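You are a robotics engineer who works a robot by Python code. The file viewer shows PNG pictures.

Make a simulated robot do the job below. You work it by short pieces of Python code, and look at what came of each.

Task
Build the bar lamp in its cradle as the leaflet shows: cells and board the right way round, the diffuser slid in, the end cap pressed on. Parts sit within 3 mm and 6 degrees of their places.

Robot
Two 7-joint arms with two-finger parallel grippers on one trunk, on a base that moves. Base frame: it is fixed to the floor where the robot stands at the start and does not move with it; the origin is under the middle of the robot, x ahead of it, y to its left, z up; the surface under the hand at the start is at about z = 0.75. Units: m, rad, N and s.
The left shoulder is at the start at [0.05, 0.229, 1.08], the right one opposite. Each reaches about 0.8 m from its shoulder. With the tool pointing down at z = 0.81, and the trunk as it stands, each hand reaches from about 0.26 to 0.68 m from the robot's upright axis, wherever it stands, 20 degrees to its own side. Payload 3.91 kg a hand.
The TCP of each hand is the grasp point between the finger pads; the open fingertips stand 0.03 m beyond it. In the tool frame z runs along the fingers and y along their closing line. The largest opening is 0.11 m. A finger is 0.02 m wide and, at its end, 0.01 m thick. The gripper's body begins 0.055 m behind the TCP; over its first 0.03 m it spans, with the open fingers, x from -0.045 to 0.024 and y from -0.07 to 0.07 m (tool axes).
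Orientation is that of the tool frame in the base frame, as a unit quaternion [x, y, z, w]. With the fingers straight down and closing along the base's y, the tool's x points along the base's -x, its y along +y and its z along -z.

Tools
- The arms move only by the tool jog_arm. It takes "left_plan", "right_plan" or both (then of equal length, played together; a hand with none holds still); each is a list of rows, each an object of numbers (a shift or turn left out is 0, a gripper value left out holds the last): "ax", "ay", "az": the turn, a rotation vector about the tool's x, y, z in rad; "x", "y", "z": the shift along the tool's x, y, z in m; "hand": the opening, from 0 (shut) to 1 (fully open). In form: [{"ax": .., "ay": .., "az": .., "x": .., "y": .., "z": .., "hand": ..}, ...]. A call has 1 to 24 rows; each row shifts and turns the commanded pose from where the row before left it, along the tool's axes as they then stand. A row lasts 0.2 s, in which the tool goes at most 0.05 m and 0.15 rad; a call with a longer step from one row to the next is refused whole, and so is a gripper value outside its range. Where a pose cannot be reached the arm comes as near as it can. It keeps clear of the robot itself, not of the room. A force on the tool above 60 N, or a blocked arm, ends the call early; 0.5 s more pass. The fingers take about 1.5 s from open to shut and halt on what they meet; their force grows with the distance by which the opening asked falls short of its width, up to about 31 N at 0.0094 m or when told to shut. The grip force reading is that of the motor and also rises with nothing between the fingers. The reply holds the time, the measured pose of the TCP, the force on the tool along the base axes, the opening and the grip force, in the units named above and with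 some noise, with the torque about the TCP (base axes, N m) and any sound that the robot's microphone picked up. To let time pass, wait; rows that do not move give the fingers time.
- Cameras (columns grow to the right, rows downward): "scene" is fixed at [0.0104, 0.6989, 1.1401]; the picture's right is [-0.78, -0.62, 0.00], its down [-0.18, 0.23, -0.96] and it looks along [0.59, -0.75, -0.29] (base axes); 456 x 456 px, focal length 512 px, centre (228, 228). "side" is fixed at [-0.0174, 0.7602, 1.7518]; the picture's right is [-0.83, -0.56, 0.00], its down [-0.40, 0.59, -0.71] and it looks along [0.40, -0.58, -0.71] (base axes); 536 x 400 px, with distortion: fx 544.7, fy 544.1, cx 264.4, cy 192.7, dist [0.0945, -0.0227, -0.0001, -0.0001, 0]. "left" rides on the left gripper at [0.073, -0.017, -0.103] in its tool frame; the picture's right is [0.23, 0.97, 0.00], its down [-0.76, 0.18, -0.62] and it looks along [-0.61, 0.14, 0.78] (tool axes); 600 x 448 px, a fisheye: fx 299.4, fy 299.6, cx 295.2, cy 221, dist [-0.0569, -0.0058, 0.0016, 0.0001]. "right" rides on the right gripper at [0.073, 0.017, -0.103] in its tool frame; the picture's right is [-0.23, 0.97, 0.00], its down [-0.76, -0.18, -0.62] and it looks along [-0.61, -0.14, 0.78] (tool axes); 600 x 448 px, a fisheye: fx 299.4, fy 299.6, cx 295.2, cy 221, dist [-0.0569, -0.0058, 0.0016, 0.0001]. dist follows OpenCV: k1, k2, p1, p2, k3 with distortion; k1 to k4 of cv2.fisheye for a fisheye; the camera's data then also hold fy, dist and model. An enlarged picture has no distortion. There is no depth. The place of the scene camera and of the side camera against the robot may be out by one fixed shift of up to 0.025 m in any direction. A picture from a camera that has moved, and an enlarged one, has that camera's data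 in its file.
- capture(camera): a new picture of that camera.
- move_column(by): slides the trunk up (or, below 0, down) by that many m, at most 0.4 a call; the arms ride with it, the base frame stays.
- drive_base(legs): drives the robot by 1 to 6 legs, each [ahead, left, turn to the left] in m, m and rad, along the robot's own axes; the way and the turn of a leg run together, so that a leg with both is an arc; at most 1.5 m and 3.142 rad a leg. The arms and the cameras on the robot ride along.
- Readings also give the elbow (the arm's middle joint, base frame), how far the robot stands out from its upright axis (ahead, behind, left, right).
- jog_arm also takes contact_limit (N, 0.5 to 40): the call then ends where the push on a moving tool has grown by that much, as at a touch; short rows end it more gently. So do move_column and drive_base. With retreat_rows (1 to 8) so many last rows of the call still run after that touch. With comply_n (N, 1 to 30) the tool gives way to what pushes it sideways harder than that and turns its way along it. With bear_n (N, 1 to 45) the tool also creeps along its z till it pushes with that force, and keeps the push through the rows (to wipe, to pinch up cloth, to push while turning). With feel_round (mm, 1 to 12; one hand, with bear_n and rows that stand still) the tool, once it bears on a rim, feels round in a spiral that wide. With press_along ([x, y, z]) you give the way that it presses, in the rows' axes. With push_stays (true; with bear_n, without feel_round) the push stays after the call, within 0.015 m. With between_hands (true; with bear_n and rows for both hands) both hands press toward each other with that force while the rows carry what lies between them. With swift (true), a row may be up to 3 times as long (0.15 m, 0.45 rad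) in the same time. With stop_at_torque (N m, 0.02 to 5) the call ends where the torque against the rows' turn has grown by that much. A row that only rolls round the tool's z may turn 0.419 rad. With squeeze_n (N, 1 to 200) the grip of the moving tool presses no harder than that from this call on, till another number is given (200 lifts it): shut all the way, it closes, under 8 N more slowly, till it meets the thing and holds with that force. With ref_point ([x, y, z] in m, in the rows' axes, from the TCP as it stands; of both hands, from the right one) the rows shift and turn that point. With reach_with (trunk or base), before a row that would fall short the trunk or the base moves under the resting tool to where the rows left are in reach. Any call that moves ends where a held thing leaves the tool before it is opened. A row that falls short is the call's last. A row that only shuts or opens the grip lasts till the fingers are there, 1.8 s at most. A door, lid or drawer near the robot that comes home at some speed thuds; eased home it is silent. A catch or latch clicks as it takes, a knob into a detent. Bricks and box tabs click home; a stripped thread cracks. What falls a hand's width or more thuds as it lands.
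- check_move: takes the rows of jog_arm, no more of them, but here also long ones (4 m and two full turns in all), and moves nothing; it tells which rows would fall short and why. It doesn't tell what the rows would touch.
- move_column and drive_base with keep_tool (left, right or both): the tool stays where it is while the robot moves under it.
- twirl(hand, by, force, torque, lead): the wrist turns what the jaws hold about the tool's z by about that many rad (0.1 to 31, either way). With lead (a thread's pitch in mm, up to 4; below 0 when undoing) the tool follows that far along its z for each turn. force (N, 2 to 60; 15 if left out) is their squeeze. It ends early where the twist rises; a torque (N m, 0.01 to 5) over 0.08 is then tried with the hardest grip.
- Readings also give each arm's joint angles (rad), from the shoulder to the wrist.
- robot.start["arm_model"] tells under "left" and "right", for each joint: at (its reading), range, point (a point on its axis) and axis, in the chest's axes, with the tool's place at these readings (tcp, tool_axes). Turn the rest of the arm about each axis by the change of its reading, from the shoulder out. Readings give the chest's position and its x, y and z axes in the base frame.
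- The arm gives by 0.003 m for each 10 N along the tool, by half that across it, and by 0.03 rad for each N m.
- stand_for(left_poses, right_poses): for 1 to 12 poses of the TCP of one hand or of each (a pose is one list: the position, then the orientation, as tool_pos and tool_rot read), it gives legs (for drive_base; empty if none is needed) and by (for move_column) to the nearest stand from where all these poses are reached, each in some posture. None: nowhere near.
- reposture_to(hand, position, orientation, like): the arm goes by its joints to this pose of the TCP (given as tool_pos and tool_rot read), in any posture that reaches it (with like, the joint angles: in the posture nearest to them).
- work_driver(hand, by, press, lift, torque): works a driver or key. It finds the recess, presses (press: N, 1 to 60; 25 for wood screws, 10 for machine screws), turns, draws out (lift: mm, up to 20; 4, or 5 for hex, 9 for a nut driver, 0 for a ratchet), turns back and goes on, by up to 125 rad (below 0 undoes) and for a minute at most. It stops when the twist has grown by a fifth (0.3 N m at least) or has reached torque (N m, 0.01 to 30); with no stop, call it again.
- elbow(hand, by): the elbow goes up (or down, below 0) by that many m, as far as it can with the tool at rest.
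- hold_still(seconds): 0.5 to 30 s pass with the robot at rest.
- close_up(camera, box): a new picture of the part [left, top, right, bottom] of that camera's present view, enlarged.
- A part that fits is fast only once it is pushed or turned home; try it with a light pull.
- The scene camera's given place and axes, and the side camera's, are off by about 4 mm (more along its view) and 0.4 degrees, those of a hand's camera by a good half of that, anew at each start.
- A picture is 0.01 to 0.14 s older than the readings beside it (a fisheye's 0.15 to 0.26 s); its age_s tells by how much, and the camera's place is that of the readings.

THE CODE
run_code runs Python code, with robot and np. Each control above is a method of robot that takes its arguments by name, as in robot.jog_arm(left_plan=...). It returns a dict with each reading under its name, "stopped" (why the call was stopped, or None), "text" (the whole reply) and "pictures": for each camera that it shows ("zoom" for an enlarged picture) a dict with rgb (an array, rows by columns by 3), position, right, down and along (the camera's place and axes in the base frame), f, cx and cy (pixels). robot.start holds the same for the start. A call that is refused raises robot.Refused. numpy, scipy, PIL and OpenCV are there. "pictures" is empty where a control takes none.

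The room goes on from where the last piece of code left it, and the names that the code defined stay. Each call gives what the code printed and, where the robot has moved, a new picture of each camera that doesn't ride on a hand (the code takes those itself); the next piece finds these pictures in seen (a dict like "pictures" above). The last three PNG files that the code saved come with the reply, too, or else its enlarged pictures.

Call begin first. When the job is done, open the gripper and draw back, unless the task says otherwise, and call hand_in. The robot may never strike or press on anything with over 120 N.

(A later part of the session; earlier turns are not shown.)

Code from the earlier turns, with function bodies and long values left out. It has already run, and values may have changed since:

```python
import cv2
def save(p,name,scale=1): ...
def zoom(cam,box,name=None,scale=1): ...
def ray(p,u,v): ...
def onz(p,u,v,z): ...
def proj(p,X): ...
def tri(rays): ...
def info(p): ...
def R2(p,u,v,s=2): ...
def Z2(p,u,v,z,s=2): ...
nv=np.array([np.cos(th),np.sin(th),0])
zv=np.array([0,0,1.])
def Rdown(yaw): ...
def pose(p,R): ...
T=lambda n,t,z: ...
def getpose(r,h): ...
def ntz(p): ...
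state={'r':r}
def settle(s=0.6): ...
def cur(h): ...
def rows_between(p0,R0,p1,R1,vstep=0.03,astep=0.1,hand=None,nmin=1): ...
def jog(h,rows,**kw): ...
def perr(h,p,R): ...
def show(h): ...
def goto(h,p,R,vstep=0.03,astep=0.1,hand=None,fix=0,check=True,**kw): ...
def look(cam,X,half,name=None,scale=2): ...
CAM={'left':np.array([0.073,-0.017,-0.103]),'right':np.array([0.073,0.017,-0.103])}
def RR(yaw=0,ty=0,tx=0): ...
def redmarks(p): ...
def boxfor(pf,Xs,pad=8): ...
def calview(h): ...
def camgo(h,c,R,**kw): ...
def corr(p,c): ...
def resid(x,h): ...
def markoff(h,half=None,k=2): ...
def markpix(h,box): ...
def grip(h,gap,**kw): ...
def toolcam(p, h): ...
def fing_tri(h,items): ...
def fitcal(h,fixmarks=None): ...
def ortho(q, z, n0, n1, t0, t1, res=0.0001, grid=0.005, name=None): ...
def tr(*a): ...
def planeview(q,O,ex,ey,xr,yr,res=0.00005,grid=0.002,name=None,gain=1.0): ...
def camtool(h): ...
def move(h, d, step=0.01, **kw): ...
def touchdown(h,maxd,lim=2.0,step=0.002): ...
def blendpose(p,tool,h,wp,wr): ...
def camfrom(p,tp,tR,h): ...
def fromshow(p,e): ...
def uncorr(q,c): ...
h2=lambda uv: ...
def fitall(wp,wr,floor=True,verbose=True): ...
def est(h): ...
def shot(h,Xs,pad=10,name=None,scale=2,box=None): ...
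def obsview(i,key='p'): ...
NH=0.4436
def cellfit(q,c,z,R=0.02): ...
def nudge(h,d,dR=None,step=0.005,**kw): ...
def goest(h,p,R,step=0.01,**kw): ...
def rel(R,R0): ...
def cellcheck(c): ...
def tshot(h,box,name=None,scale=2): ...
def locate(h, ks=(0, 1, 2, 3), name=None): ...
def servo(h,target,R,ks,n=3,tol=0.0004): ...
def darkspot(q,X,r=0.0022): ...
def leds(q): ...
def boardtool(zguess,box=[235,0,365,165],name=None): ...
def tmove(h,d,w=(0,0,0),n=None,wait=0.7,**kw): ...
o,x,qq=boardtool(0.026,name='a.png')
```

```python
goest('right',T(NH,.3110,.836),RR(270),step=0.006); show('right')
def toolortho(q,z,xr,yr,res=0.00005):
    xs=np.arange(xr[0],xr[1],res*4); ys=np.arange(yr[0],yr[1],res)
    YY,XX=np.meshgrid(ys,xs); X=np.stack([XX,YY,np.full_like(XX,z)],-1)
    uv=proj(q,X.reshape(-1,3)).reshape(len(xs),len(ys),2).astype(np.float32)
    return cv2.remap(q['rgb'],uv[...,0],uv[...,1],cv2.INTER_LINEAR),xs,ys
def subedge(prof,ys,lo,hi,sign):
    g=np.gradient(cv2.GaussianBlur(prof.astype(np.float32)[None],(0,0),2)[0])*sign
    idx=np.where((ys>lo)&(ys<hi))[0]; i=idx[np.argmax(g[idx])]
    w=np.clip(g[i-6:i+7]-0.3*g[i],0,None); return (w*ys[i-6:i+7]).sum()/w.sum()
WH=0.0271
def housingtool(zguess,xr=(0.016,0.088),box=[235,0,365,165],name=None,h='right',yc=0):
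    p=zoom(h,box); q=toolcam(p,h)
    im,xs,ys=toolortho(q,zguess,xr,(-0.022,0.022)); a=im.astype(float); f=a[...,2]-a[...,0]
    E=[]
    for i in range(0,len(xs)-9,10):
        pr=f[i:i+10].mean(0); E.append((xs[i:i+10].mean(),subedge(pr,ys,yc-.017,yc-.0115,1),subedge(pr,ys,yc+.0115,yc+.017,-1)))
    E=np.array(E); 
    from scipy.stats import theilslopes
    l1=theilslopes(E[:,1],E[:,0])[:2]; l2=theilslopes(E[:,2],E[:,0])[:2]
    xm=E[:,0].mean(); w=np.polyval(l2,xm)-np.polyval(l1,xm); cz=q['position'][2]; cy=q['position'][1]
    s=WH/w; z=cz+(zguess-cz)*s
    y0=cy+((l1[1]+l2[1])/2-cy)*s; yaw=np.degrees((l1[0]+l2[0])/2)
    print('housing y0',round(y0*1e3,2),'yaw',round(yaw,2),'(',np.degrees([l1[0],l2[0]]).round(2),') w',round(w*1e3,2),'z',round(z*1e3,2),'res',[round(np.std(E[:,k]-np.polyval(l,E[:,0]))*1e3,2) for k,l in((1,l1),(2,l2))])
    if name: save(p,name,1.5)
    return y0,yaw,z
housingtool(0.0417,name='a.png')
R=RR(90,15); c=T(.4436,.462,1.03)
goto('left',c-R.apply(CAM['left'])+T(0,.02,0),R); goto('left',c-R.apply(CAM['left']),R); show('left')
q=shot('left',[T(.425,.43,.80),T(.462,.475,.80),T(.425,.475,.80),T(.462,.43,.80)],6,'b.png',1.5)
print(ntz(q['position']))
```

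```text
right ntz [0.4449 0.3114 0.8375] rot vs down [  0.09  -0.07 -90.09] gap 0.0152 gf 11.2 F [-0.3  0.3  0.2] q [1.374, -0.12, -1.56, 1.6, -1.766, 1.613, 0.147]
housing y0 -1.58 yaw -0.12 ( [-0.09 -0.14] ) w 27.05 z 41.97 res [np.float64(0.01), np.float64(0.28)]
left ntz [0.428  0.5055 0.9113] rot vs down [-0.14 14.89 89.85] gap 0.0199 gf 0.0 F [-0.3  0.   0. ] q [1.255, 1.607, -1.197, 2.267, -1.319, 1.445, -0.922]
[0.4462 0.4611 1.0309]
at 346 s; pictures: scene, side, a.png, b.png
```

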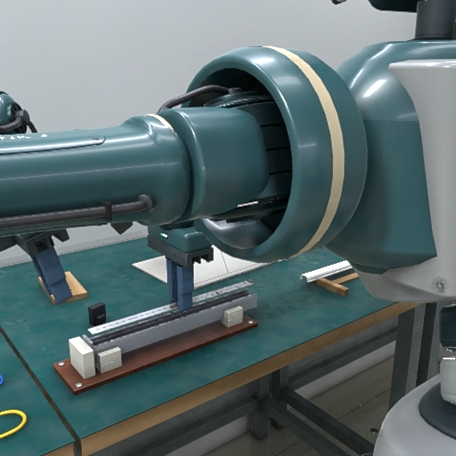

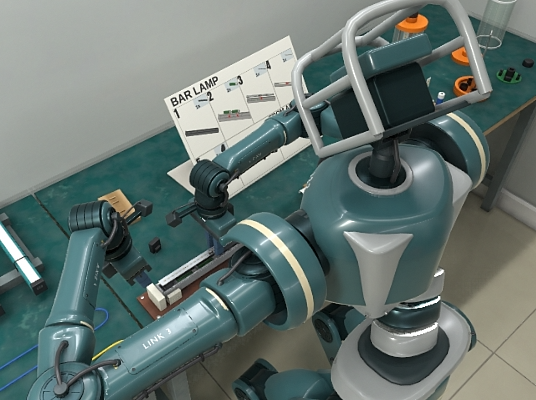

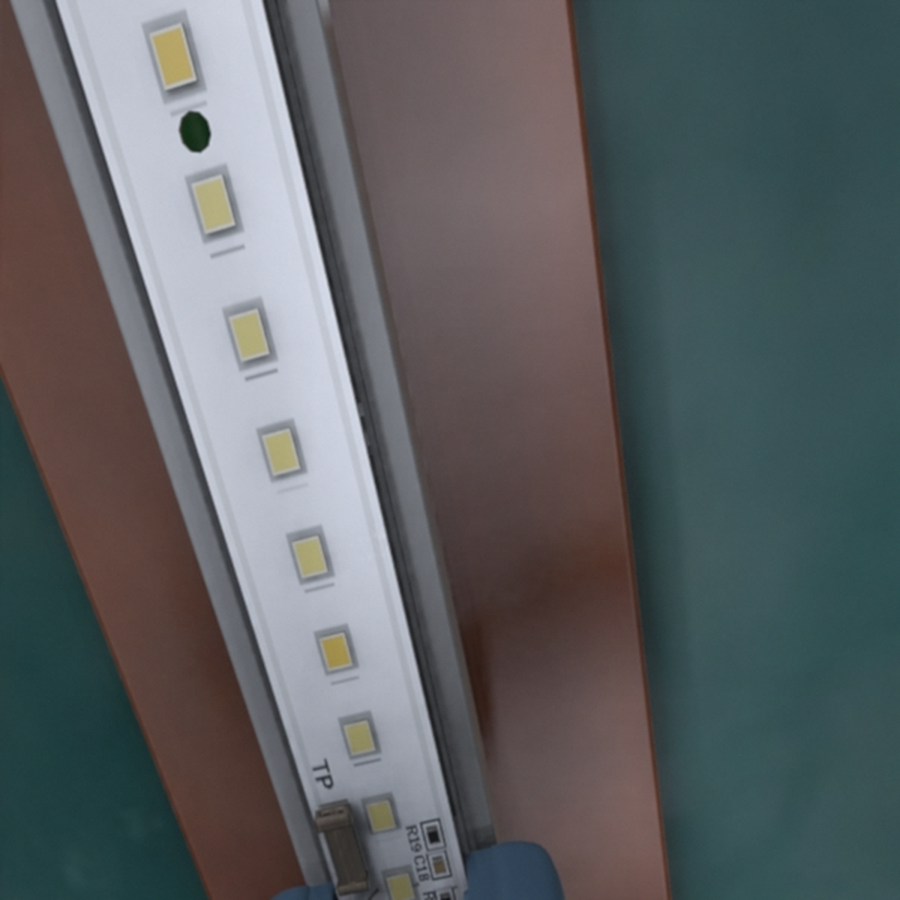

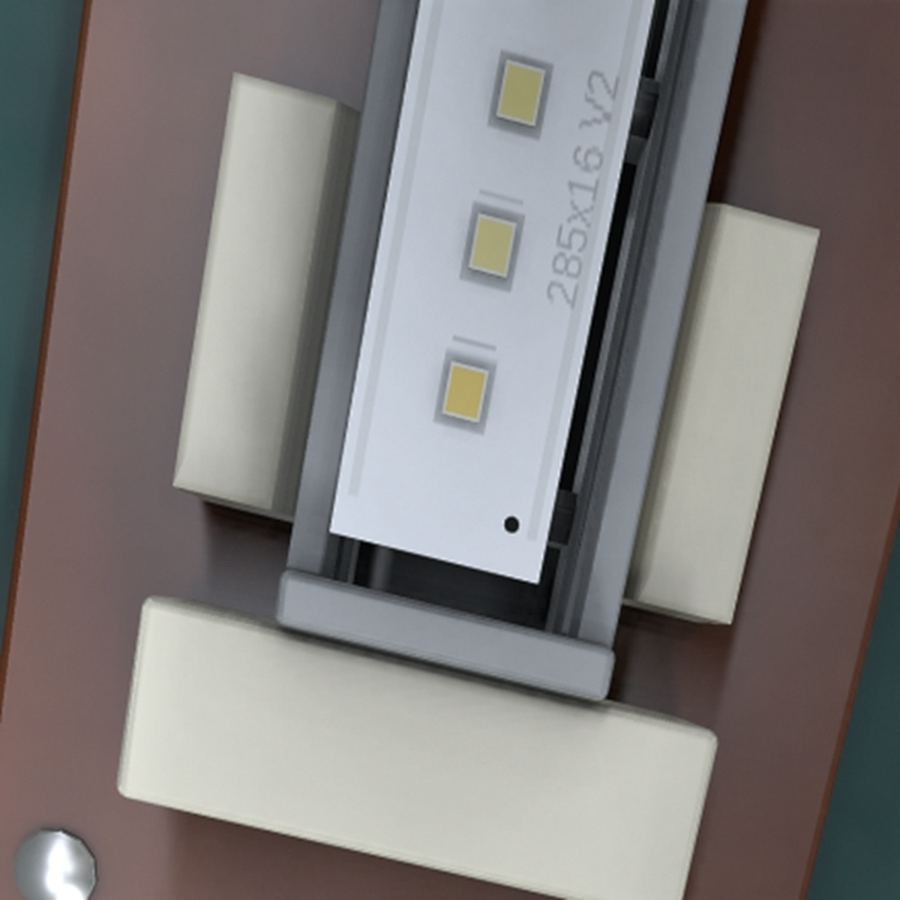

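```python
def endcheck(name='b.png'):
    q=shot('left',[T(.425,.43,.80),T(.462,.475,.80),T(.425,.475,.80),T(.462,.43,.80)],6)
    zb=est('right')[0][2]-0.0267
    def prof_n(z,t0,t1):
        im=ortho(q,z,.424,.464,t0,t1,0.00005,grid=0).astype(float); return im.mean(1),np.arange(.464,.424,-0.00005)[:im.shape[0]]
    pr,ns=prof_n(zb,.450,.453); g=pr.mean(1)
    b1=subedge(g,ns,.448,.456,1); b0=subedge(g,ns,.431,.439,-1)
    pr,ns=prof_n(.7942,.4545,.4575); f=pr[:,2]-pr[:,0]; 
    h1=subedge(f,ns,.455,.460,1); h0=subedge(f,ns,.427,.432,-1)
    im=ortho(q,zb,.440,.447,.448,.468,0.00005,grid=0).astype(float).mean(2).mean(0); ts=np.arange(.468,.448,-0.00005)[:len(im)]
    tb=subedge(im,ts,.452,.4595,1)
    im=ortho(q,.801,.440,.447,.448,.468,0.00005,grid=0).astype(float).mean(2).mean(0)
    tw=subedge(im,ts,tb+0.0003,.4625,-1)
    print('END: board-housing n',round(((b0+b1)-(h0+h1))/2*1e3,2),'board w',round((b1-b0)*1e3,2),'housing w',round((h1-h0)*1e3,2),'gap to wall',round((tw-tb)*1e3,2))
    if name: ortho(q,zb,.424,.464,.425,.47,0.00005,name=name)
    return ((b0+b1)-(h0+h1))/2,tw-tb
endcheck(None)
tmove('right',(1.2,-1.5,6),(0,0,-0.1),contact_limit=2.5)
housingtool(0.036,name='a.png'); boardtool(0.026); endcheck(); show('right')
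```

```text
END: board-housing n 1.97 board w 16.06 housing w 27.06 gap to wall 3.16
housing y0 0.11 yaw -0.14 ( [-0.09 -0.2 ] ) w 27.14 z 35.81 res [np.float64(0.01), np.float64(0.09)]
n 7 first LED x 28.44 y0 -0.06 z0 25.55 yaw 0.02 pitch 0.15 rms px 0.03
END: board-housing n 0.27 board w 16.07 housing w 27.07 gap to wall 1.99
right ntz [0.443  0.3117 0.8308] rot vs down [  0.09  -0.07 -90.09] gap 0.0152 gf 10.8 F [ 0.   0.2 -0.9] q [1.363, -0.124, -1.571, 1.597, -1.777, 1.602, 0.148]
at 348 s; pictures: scene, side, a.png, b.png
```

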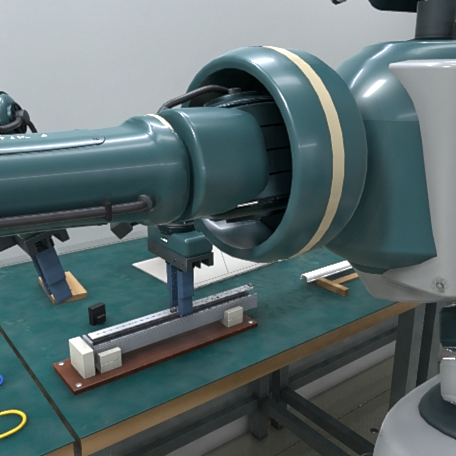

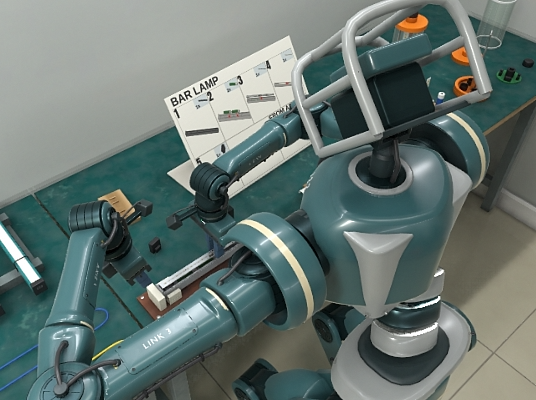

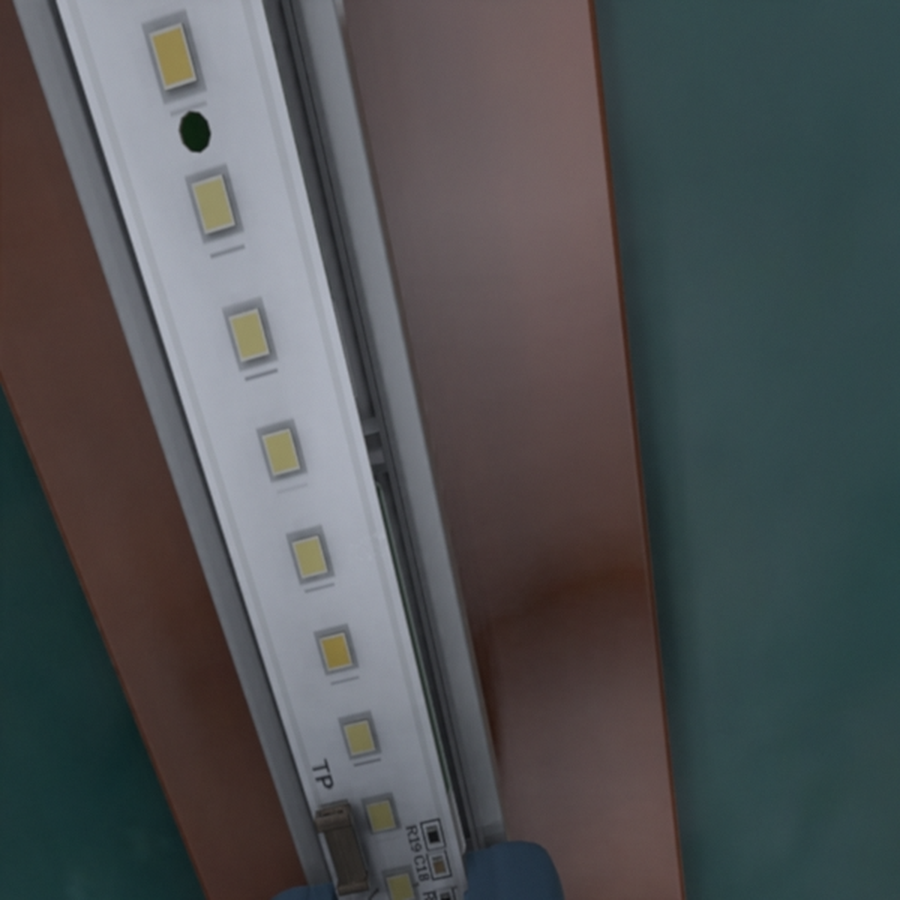

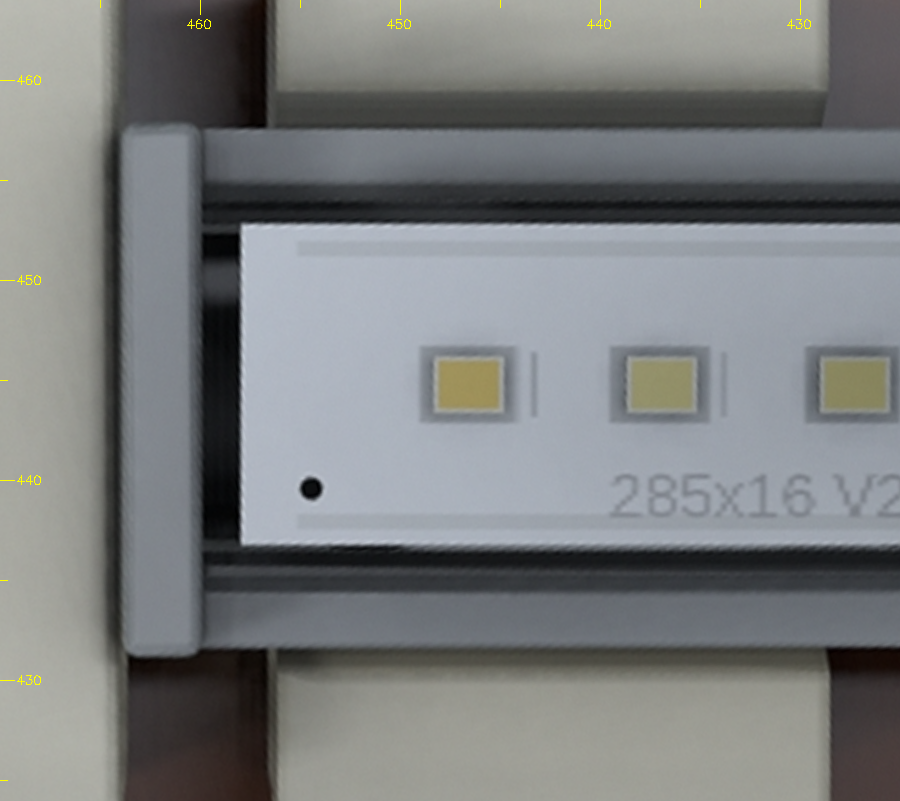

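```python
tmove('right',(0.6,0.1,3),(0,0,-0.12),contact_limit=2.5)
housingtool(0.033); endcheck(None)
tmove('right',(0,0,6),n=6,contact_limit=2.0)
housingtool(0.030,name='a.png'); boardtool(0.026); endcheck(); show('right')
zoom('scene',[200,270,270,340],'c.png',2)
```

```text
housing y0 -0.1 yaw 0.35 ( [0.41 0.29] ) w 27.06 z 33.22 res [np.float64(0.01), np.float64(0.12)]
END: board-housing n -0.72 board w 16.09 housing w 27.06 gap to wall 1.34
STOPPED: stopped in row 5 (right hand): the force on the tool changed by as much as was asked; the commanded pose now lies on the row's line, as far along as the tool got
housing y0 -0.35 yaw 0.34 ( [0.39 0.3 ] ) w 27.11 z 29.95 res [np.float64(0.01), np.float64(0.16)]
n 7 first LED x 28.44 y0 -0.05 z0 25.5 yaw 0.01 pitch 0.18 rms px 0.02
END: board-housing n -0.41 board w 16.11 housing w 27.08 gap to wall 0.38
right ntz [0.4447 0.3129 0.825 ] rot vs down [  0.09  -0.07 -89.68] gap 0.0152 gf 11.2 F [-0.5  0.1  1. ] q [1.356, -0.129, -1.581, 1.587, -1.784, 1.592, 0.136]
at 351 s; pictures: scene, side, a.png, b.png, c.png
```

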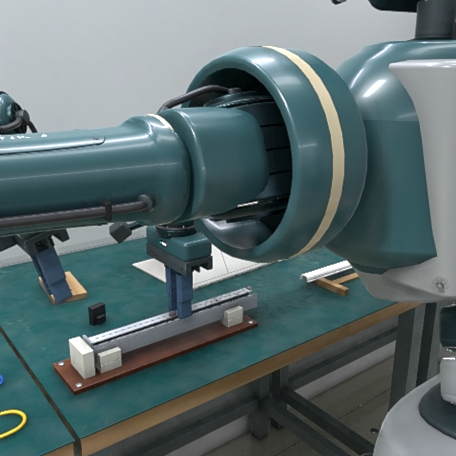

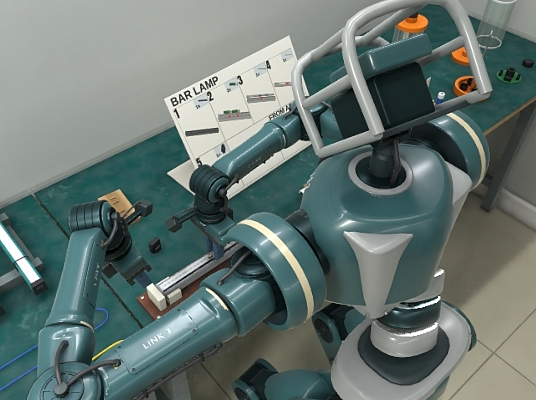

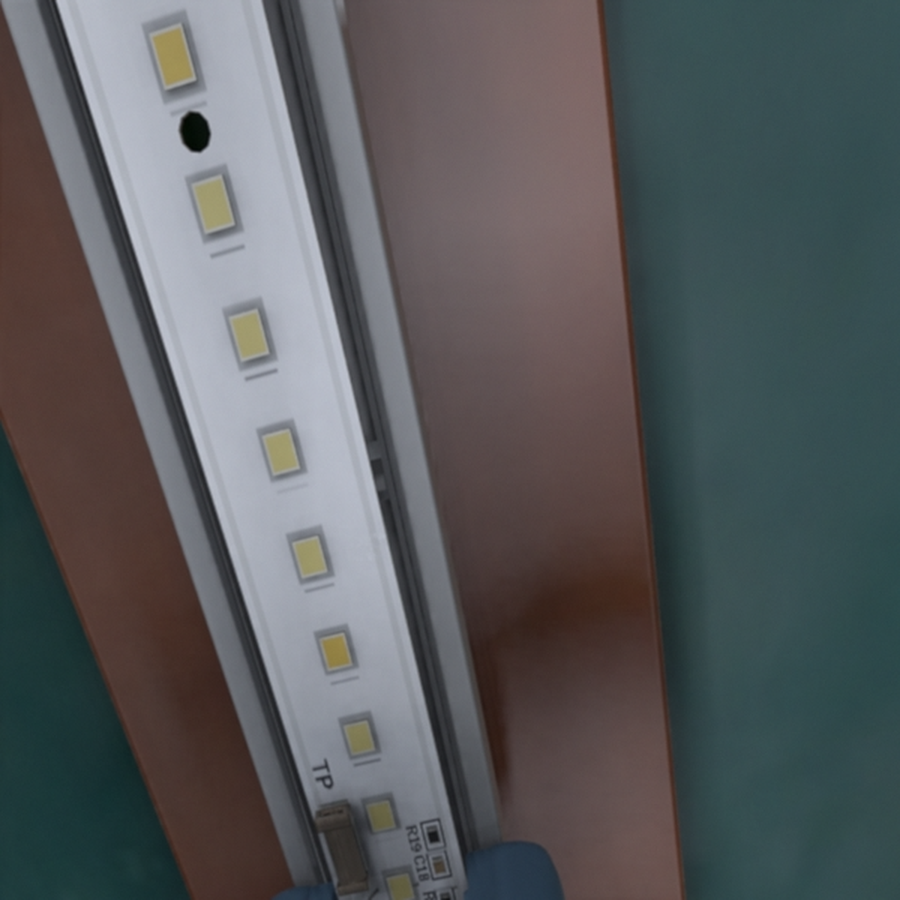

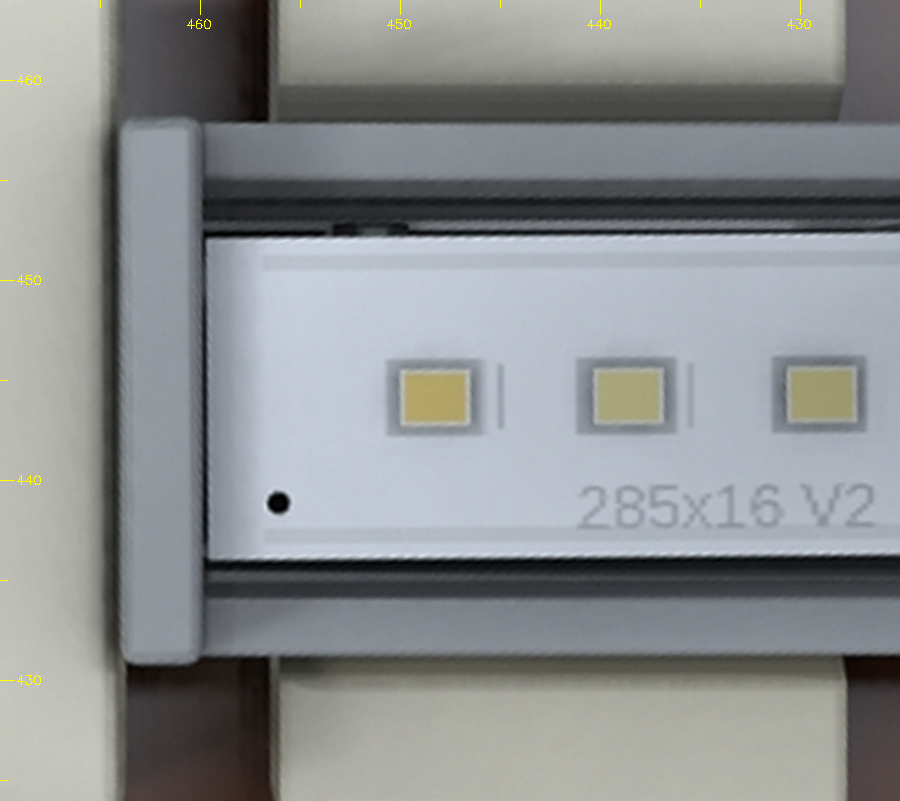

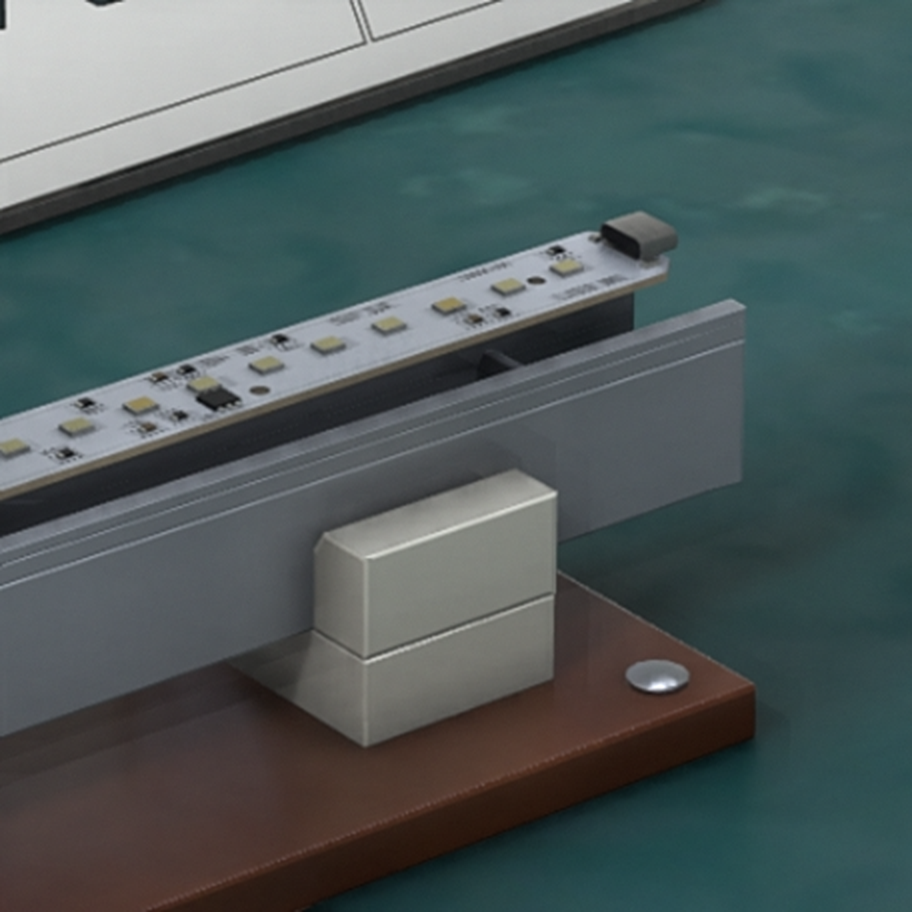

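```python
def bstate():
    y0,yaw,z=housingtool(0.0305); dn,gap=endcheck(None)
    mid=(-0.05e-3-y0)*1e3; print('   mid',round(mid,2),'closed',round(dn*1e3,2),'port',round(2*mid-dn*1e3,2),'q7',state['r']['right_joint angles'][6])
    return mid,dn*1e3,gap*1e3,z*1e3
tmove('right',(-0.8,-0.3,-0.8),(0,0,0.12))
bstate()
```

```text
housing y0 0.25 yaw 0.34 ( [0.41 0.26] ) w 27.15 z 30.28 res [np.float64(0.01), np.float64(0.14)]
END: board-housing n -1.03 board w 16.08 housing w 27.08 gap to wall 1.53
   mid -0.3 closed -1.03 port 0.43 q7 0.14
at 353 s; pictures: scene, side, 797_zoom.png, 799_zoom.png
```

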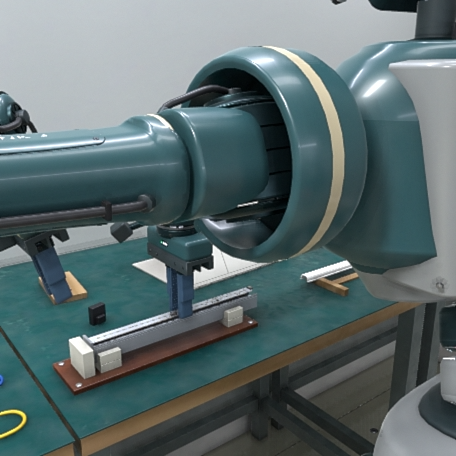

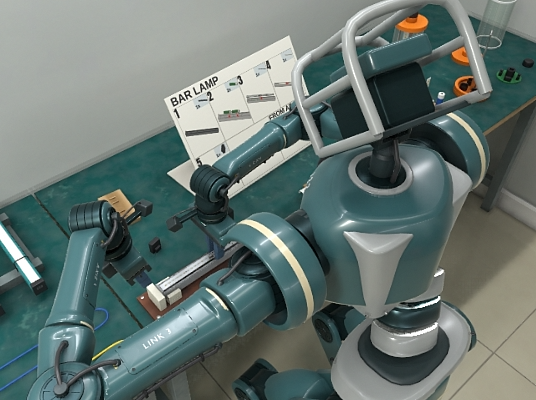

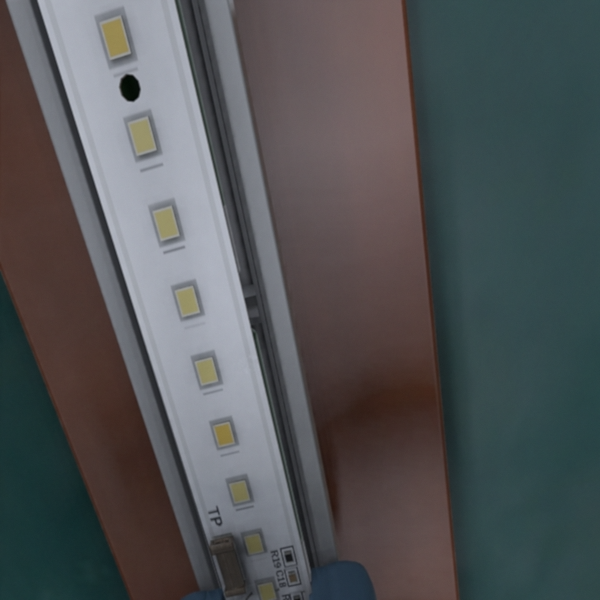

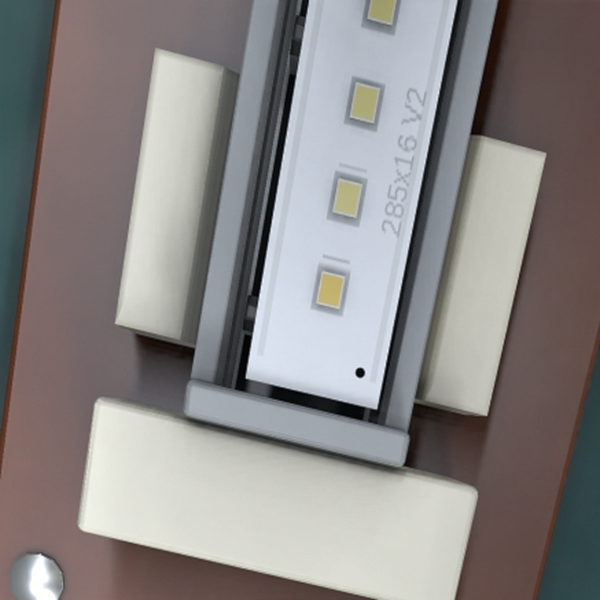

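```python
for i in range(4):
    tmove('right',(0,0,0),(0,0,0.08))
    mid,dn,gap,z=bstate()
    if dn-mid>-0.35: break
endcheck('b.png')
```

```text
housing y0 0.24 yaw -0.14 ( [-0.1  -0.18] ) w 27.12 z 30.39 res [np.float64(0.01), np.float64(0.1)]
END: board-housing n 0.13 board w 16.08 housing w 27.08 gap to wall 1.5
   mid -0.29 closed 0.13 port -0.72 q7 0.147
END: board-housing n 0.12 board w 16.08 housing w 27.09 gap to wall 1.5
at 354 s; pictures: scene, side, b.png
```

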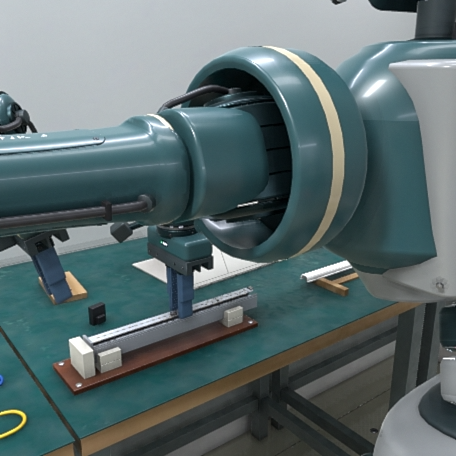

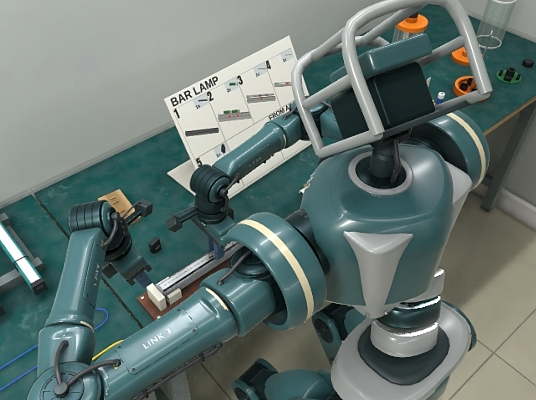

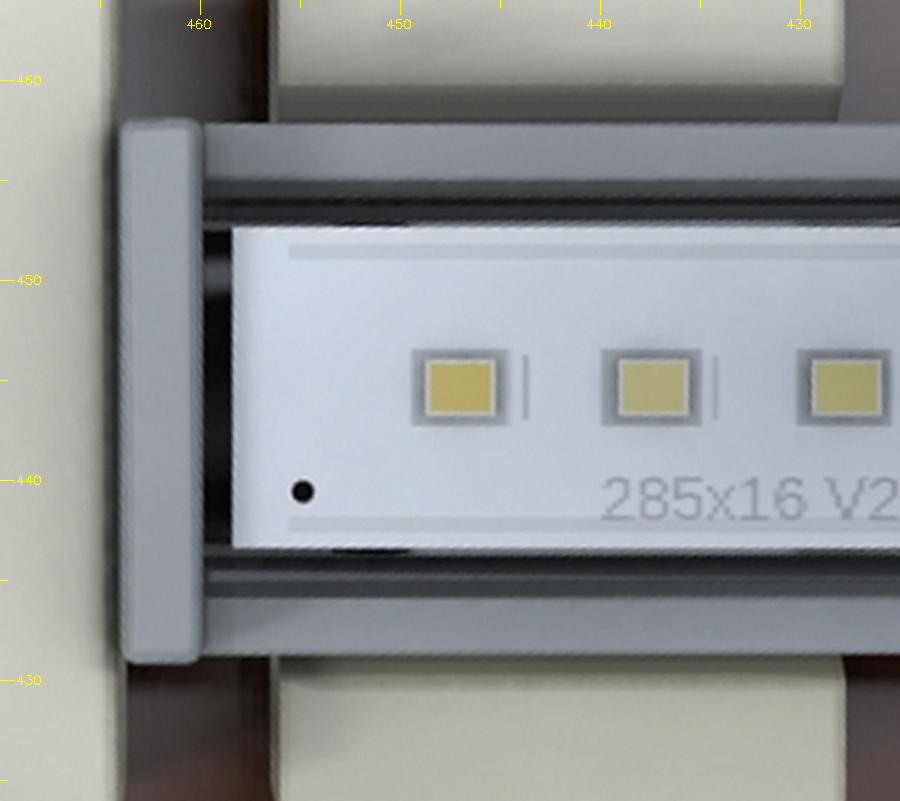

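```python
for i in range(4):
    tmove('right',(0,-mid*0.8,0))
    mid,dn,gap,z=bstate()
    if abs(dn)<0.65 and abs(2*mid-dn)<0.65: break
if abs(dn)<0.65 and abs(2*mid-dn)<0.65 and 0.5<gap<2.3:
    r=grip('right',0.022); settle(); print('released',[l for l in r['text'].split('\n') if 'ound' in l])
    boardtool(0.036,name='a.png'); housingtool(0.0305)
    tmove('right',(0,0,-30),n=4)
    endcheck('b.png')
    zoom('scene',[200,270,270,340],'c.png',2)
```

```text
housing y0 0.24 yaw -0.14 ( [-0.1  -0.19] ) w 26.93 z 31.3 res [np.float64(0.01), np.float64(0.16)]
END: board-housing n 0.14 board w 16.13 housing w 27.08 gap to wall 1.51
   mid -0.29 closed 0.14 port -0.73 q7 0.148
housing y0 0.25 yaw -0.14 ( [-0.09 -0.19] ) w 26.91 z 31.4 res [np.float64(0.01), np.float64(0.16)]
END: board-housing n 0.11 board w 16.13 housing w 27.06 gap to wall 1.51
   mid -0.3 closed 0.11 port -0.71 q7 0.148
housing y0 -0.57 yaw -0.13 ( [-0.11 -0.15] ) w 27.16 z 30.21 res [np.float64(0.01), np.float64(0.18)]
END: board-housing n 0.97 board w 16.15 housing w 27.08 gap to wall 2.14
   mid 0.52 closed 0.97 port 0.07 q7 0.145
housing y0 0.22 yaw -0.13 ( [-0.09 -0.18] ) w 26.94 z 31.3 res [np.float64(0.01), np.float64(0.14)]
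END: board-housing n 0.14 board w 16.12 housing w 27.08 gap to wall 1.51
   mid -0.27 closed 0.14 port -0.68 q7 0.148
at 358 s; pictures: scene, side, 828_zoom.png, 832_zoom.png, 834_zoom.png
```

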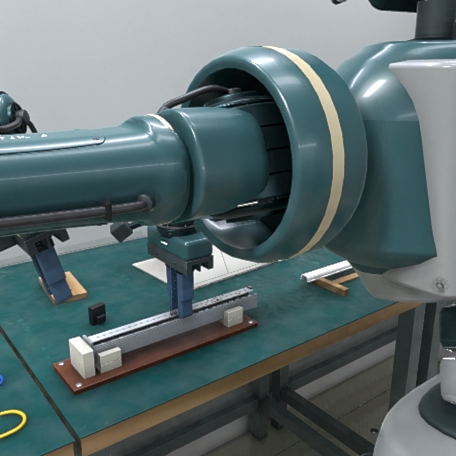

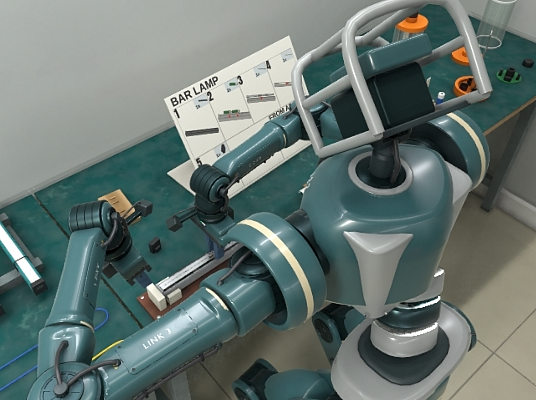

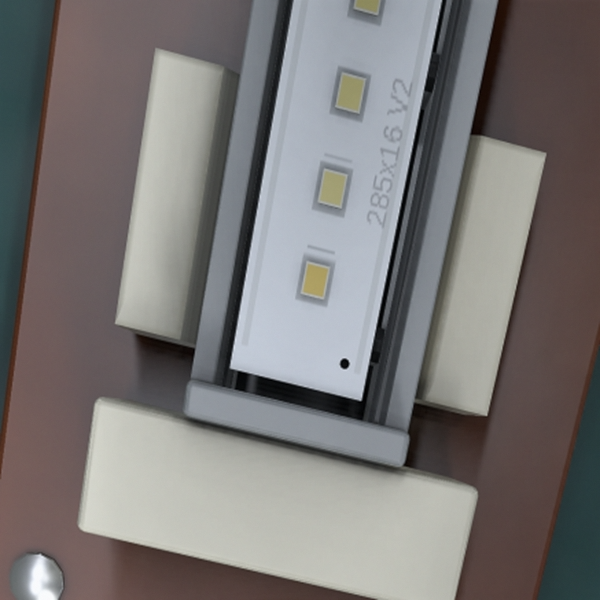

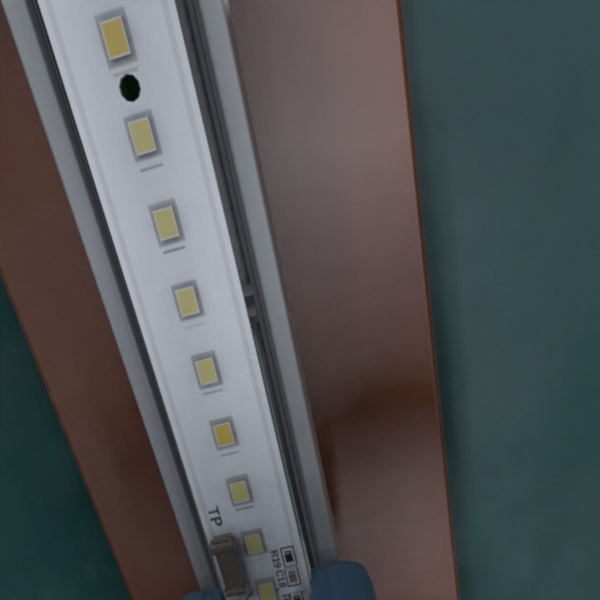

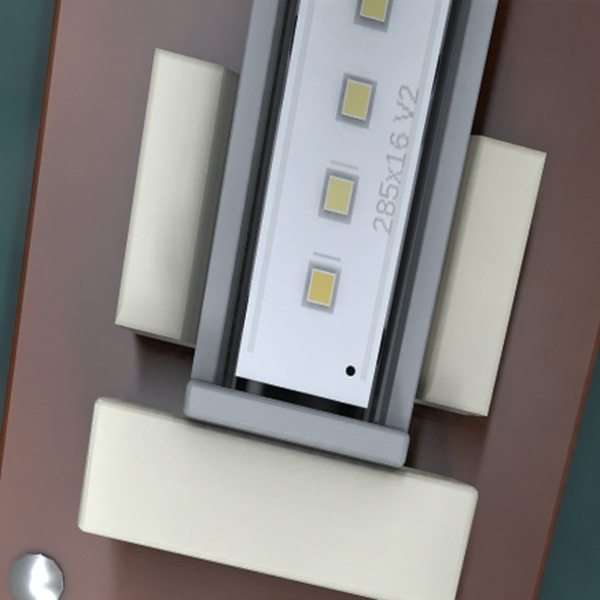

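```python
r=grip('right',0.022); settle(); print('released',[l for l in r['text'].split('\n') if 'ound' in l])
boardtool(0.036,name='a.png'); housingtool(0.0305)
tmove('right',(0,0,-30),n=4)
q=shot('left',[T(.425,.43,.80),T(.462,.475,.80),T(.425,.475,.80),T(.462,.43,.80)],6)
ortho(q,.7888,.424,.464,.425,.47,0.00005,name='b.png')
zoom('scene',[200,270,270,340],'c.png',2)
```

```text
released []
n 7 first LED x 28.41 y0 -0.0 z0 37.44 yaw -0.03 pitch -0.07 rms px 0.04
housing y0 0.25 yaw -0.13 ( [-0.09 -0.18] ) w 26.95 z 31.22 res [np.float64(0.01), np.float64(0.17)]
at 361 s; pictures: scene, side, a.png, b.png, c.png
```

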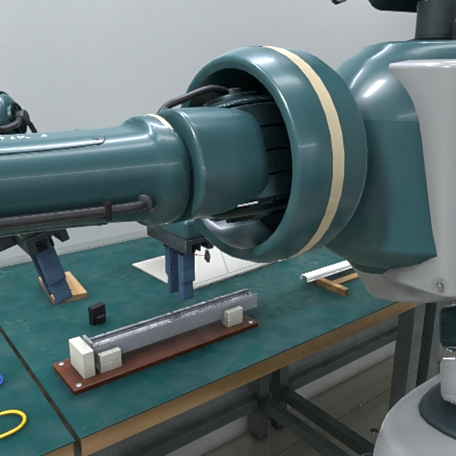

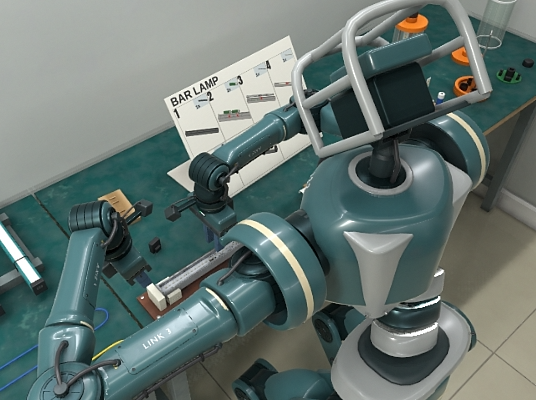

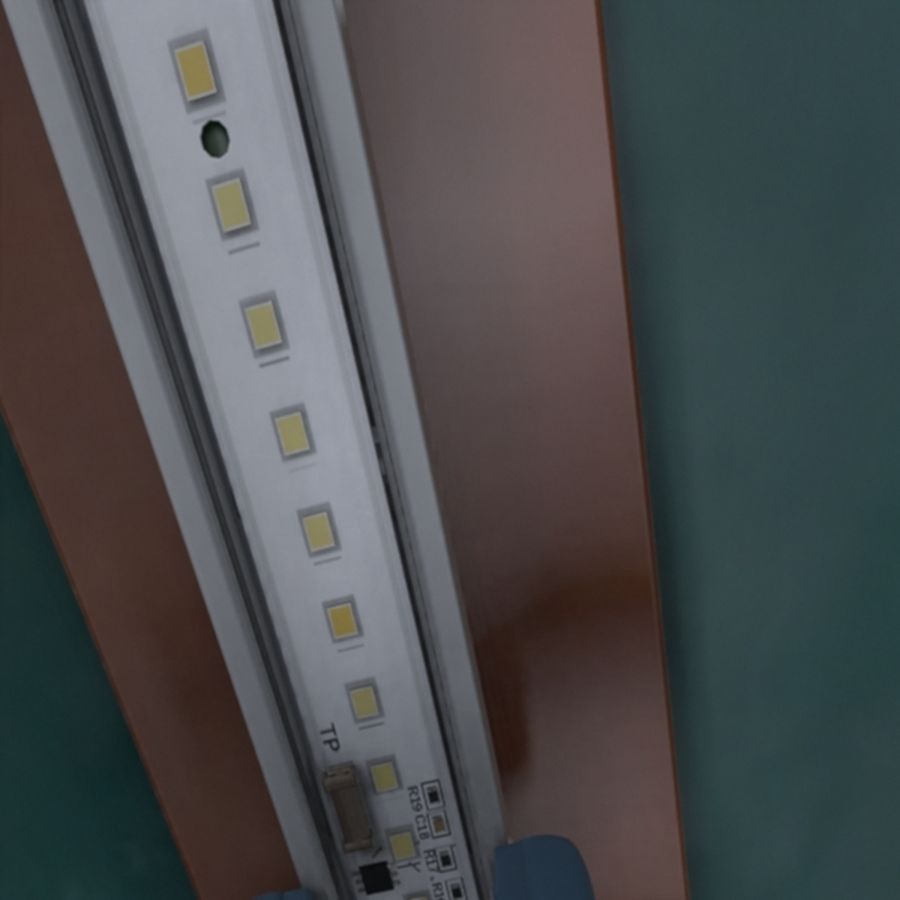

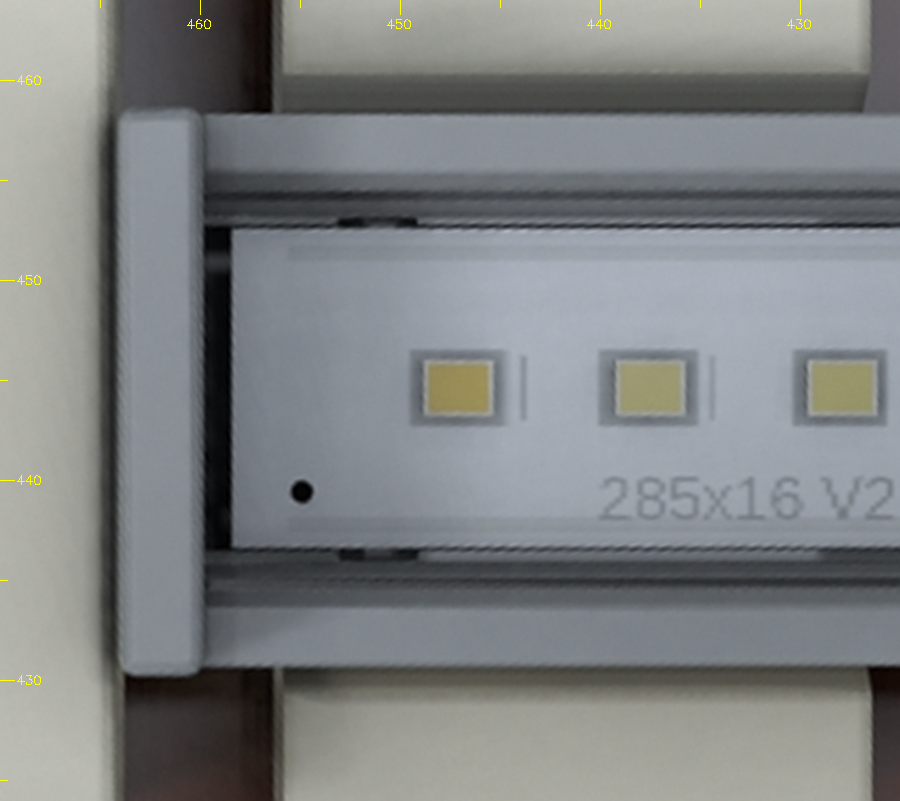

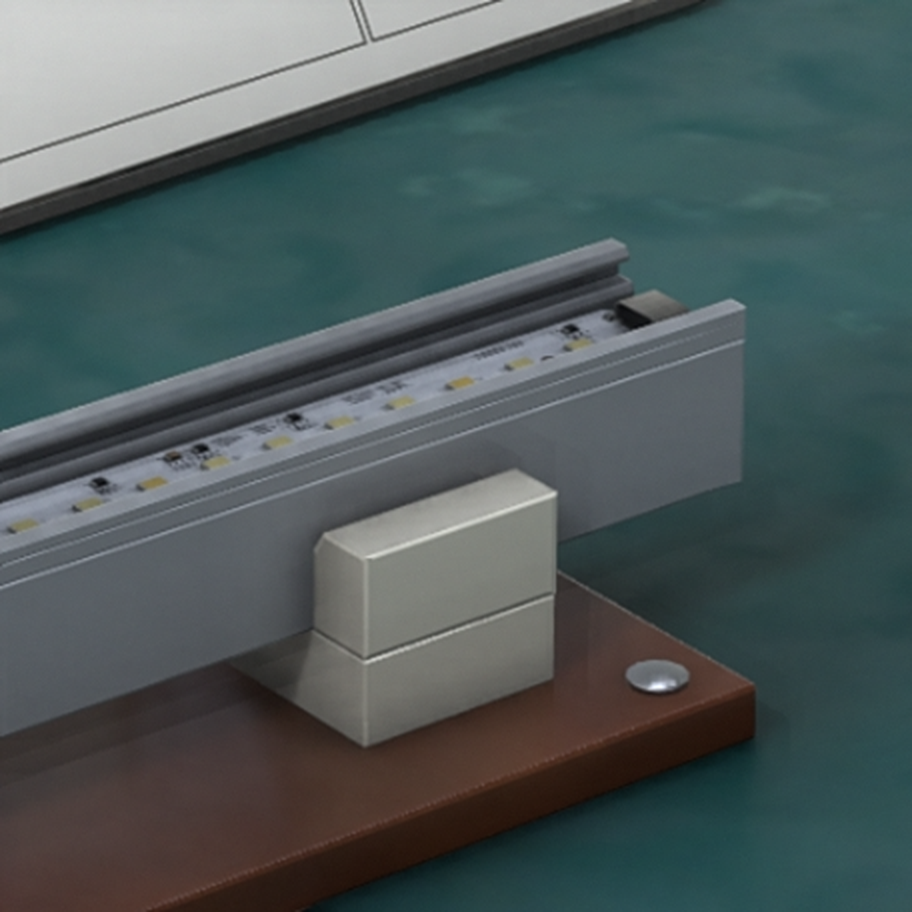

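```python
goto('left',T(.50,.54,.95),RR(60,0))
grip('right',0.07)
goto('right',T(NH-.017,.13,.875),RR(270))
q=shot('right',[T(.425,.16,.79),T(.462,.215,.79),T(.425,.215,.79),T(.462,.16,.79)],6)
ortho(q,.7888,.424,.464,.16,.21,0.00005,name='b.png')
goto('right',T(.4726-.017,.03,.875),RR(270,-30))
goto('right',T(.4726-.017,.03,.83),RR(270,-30)); show('right')
dprof=shot('right',[T(.459,.015,.758),T(.487,.015,.778),T(.459,.015,.778),T(.487,.015,.758)],5,'a.png',1.5)
planeview(dprof,T(0,.015,0),nv,zv,(.490,.456),(.782,.756),res=0.00004,name='c.png')
```

```text
right ntz [0.4595 0.0317 0.8314] rot vs down [  0.09 -30.06 -90.04] gap 0.0699 gf 0.0 F [-0.7 -0.1 -0.2] q [1.703, 0.408, -1.997, 2.066, -1.604, 1.71, 0.073]
at 371 s; pictures: scene, side, b.png, a.png, c.png
```

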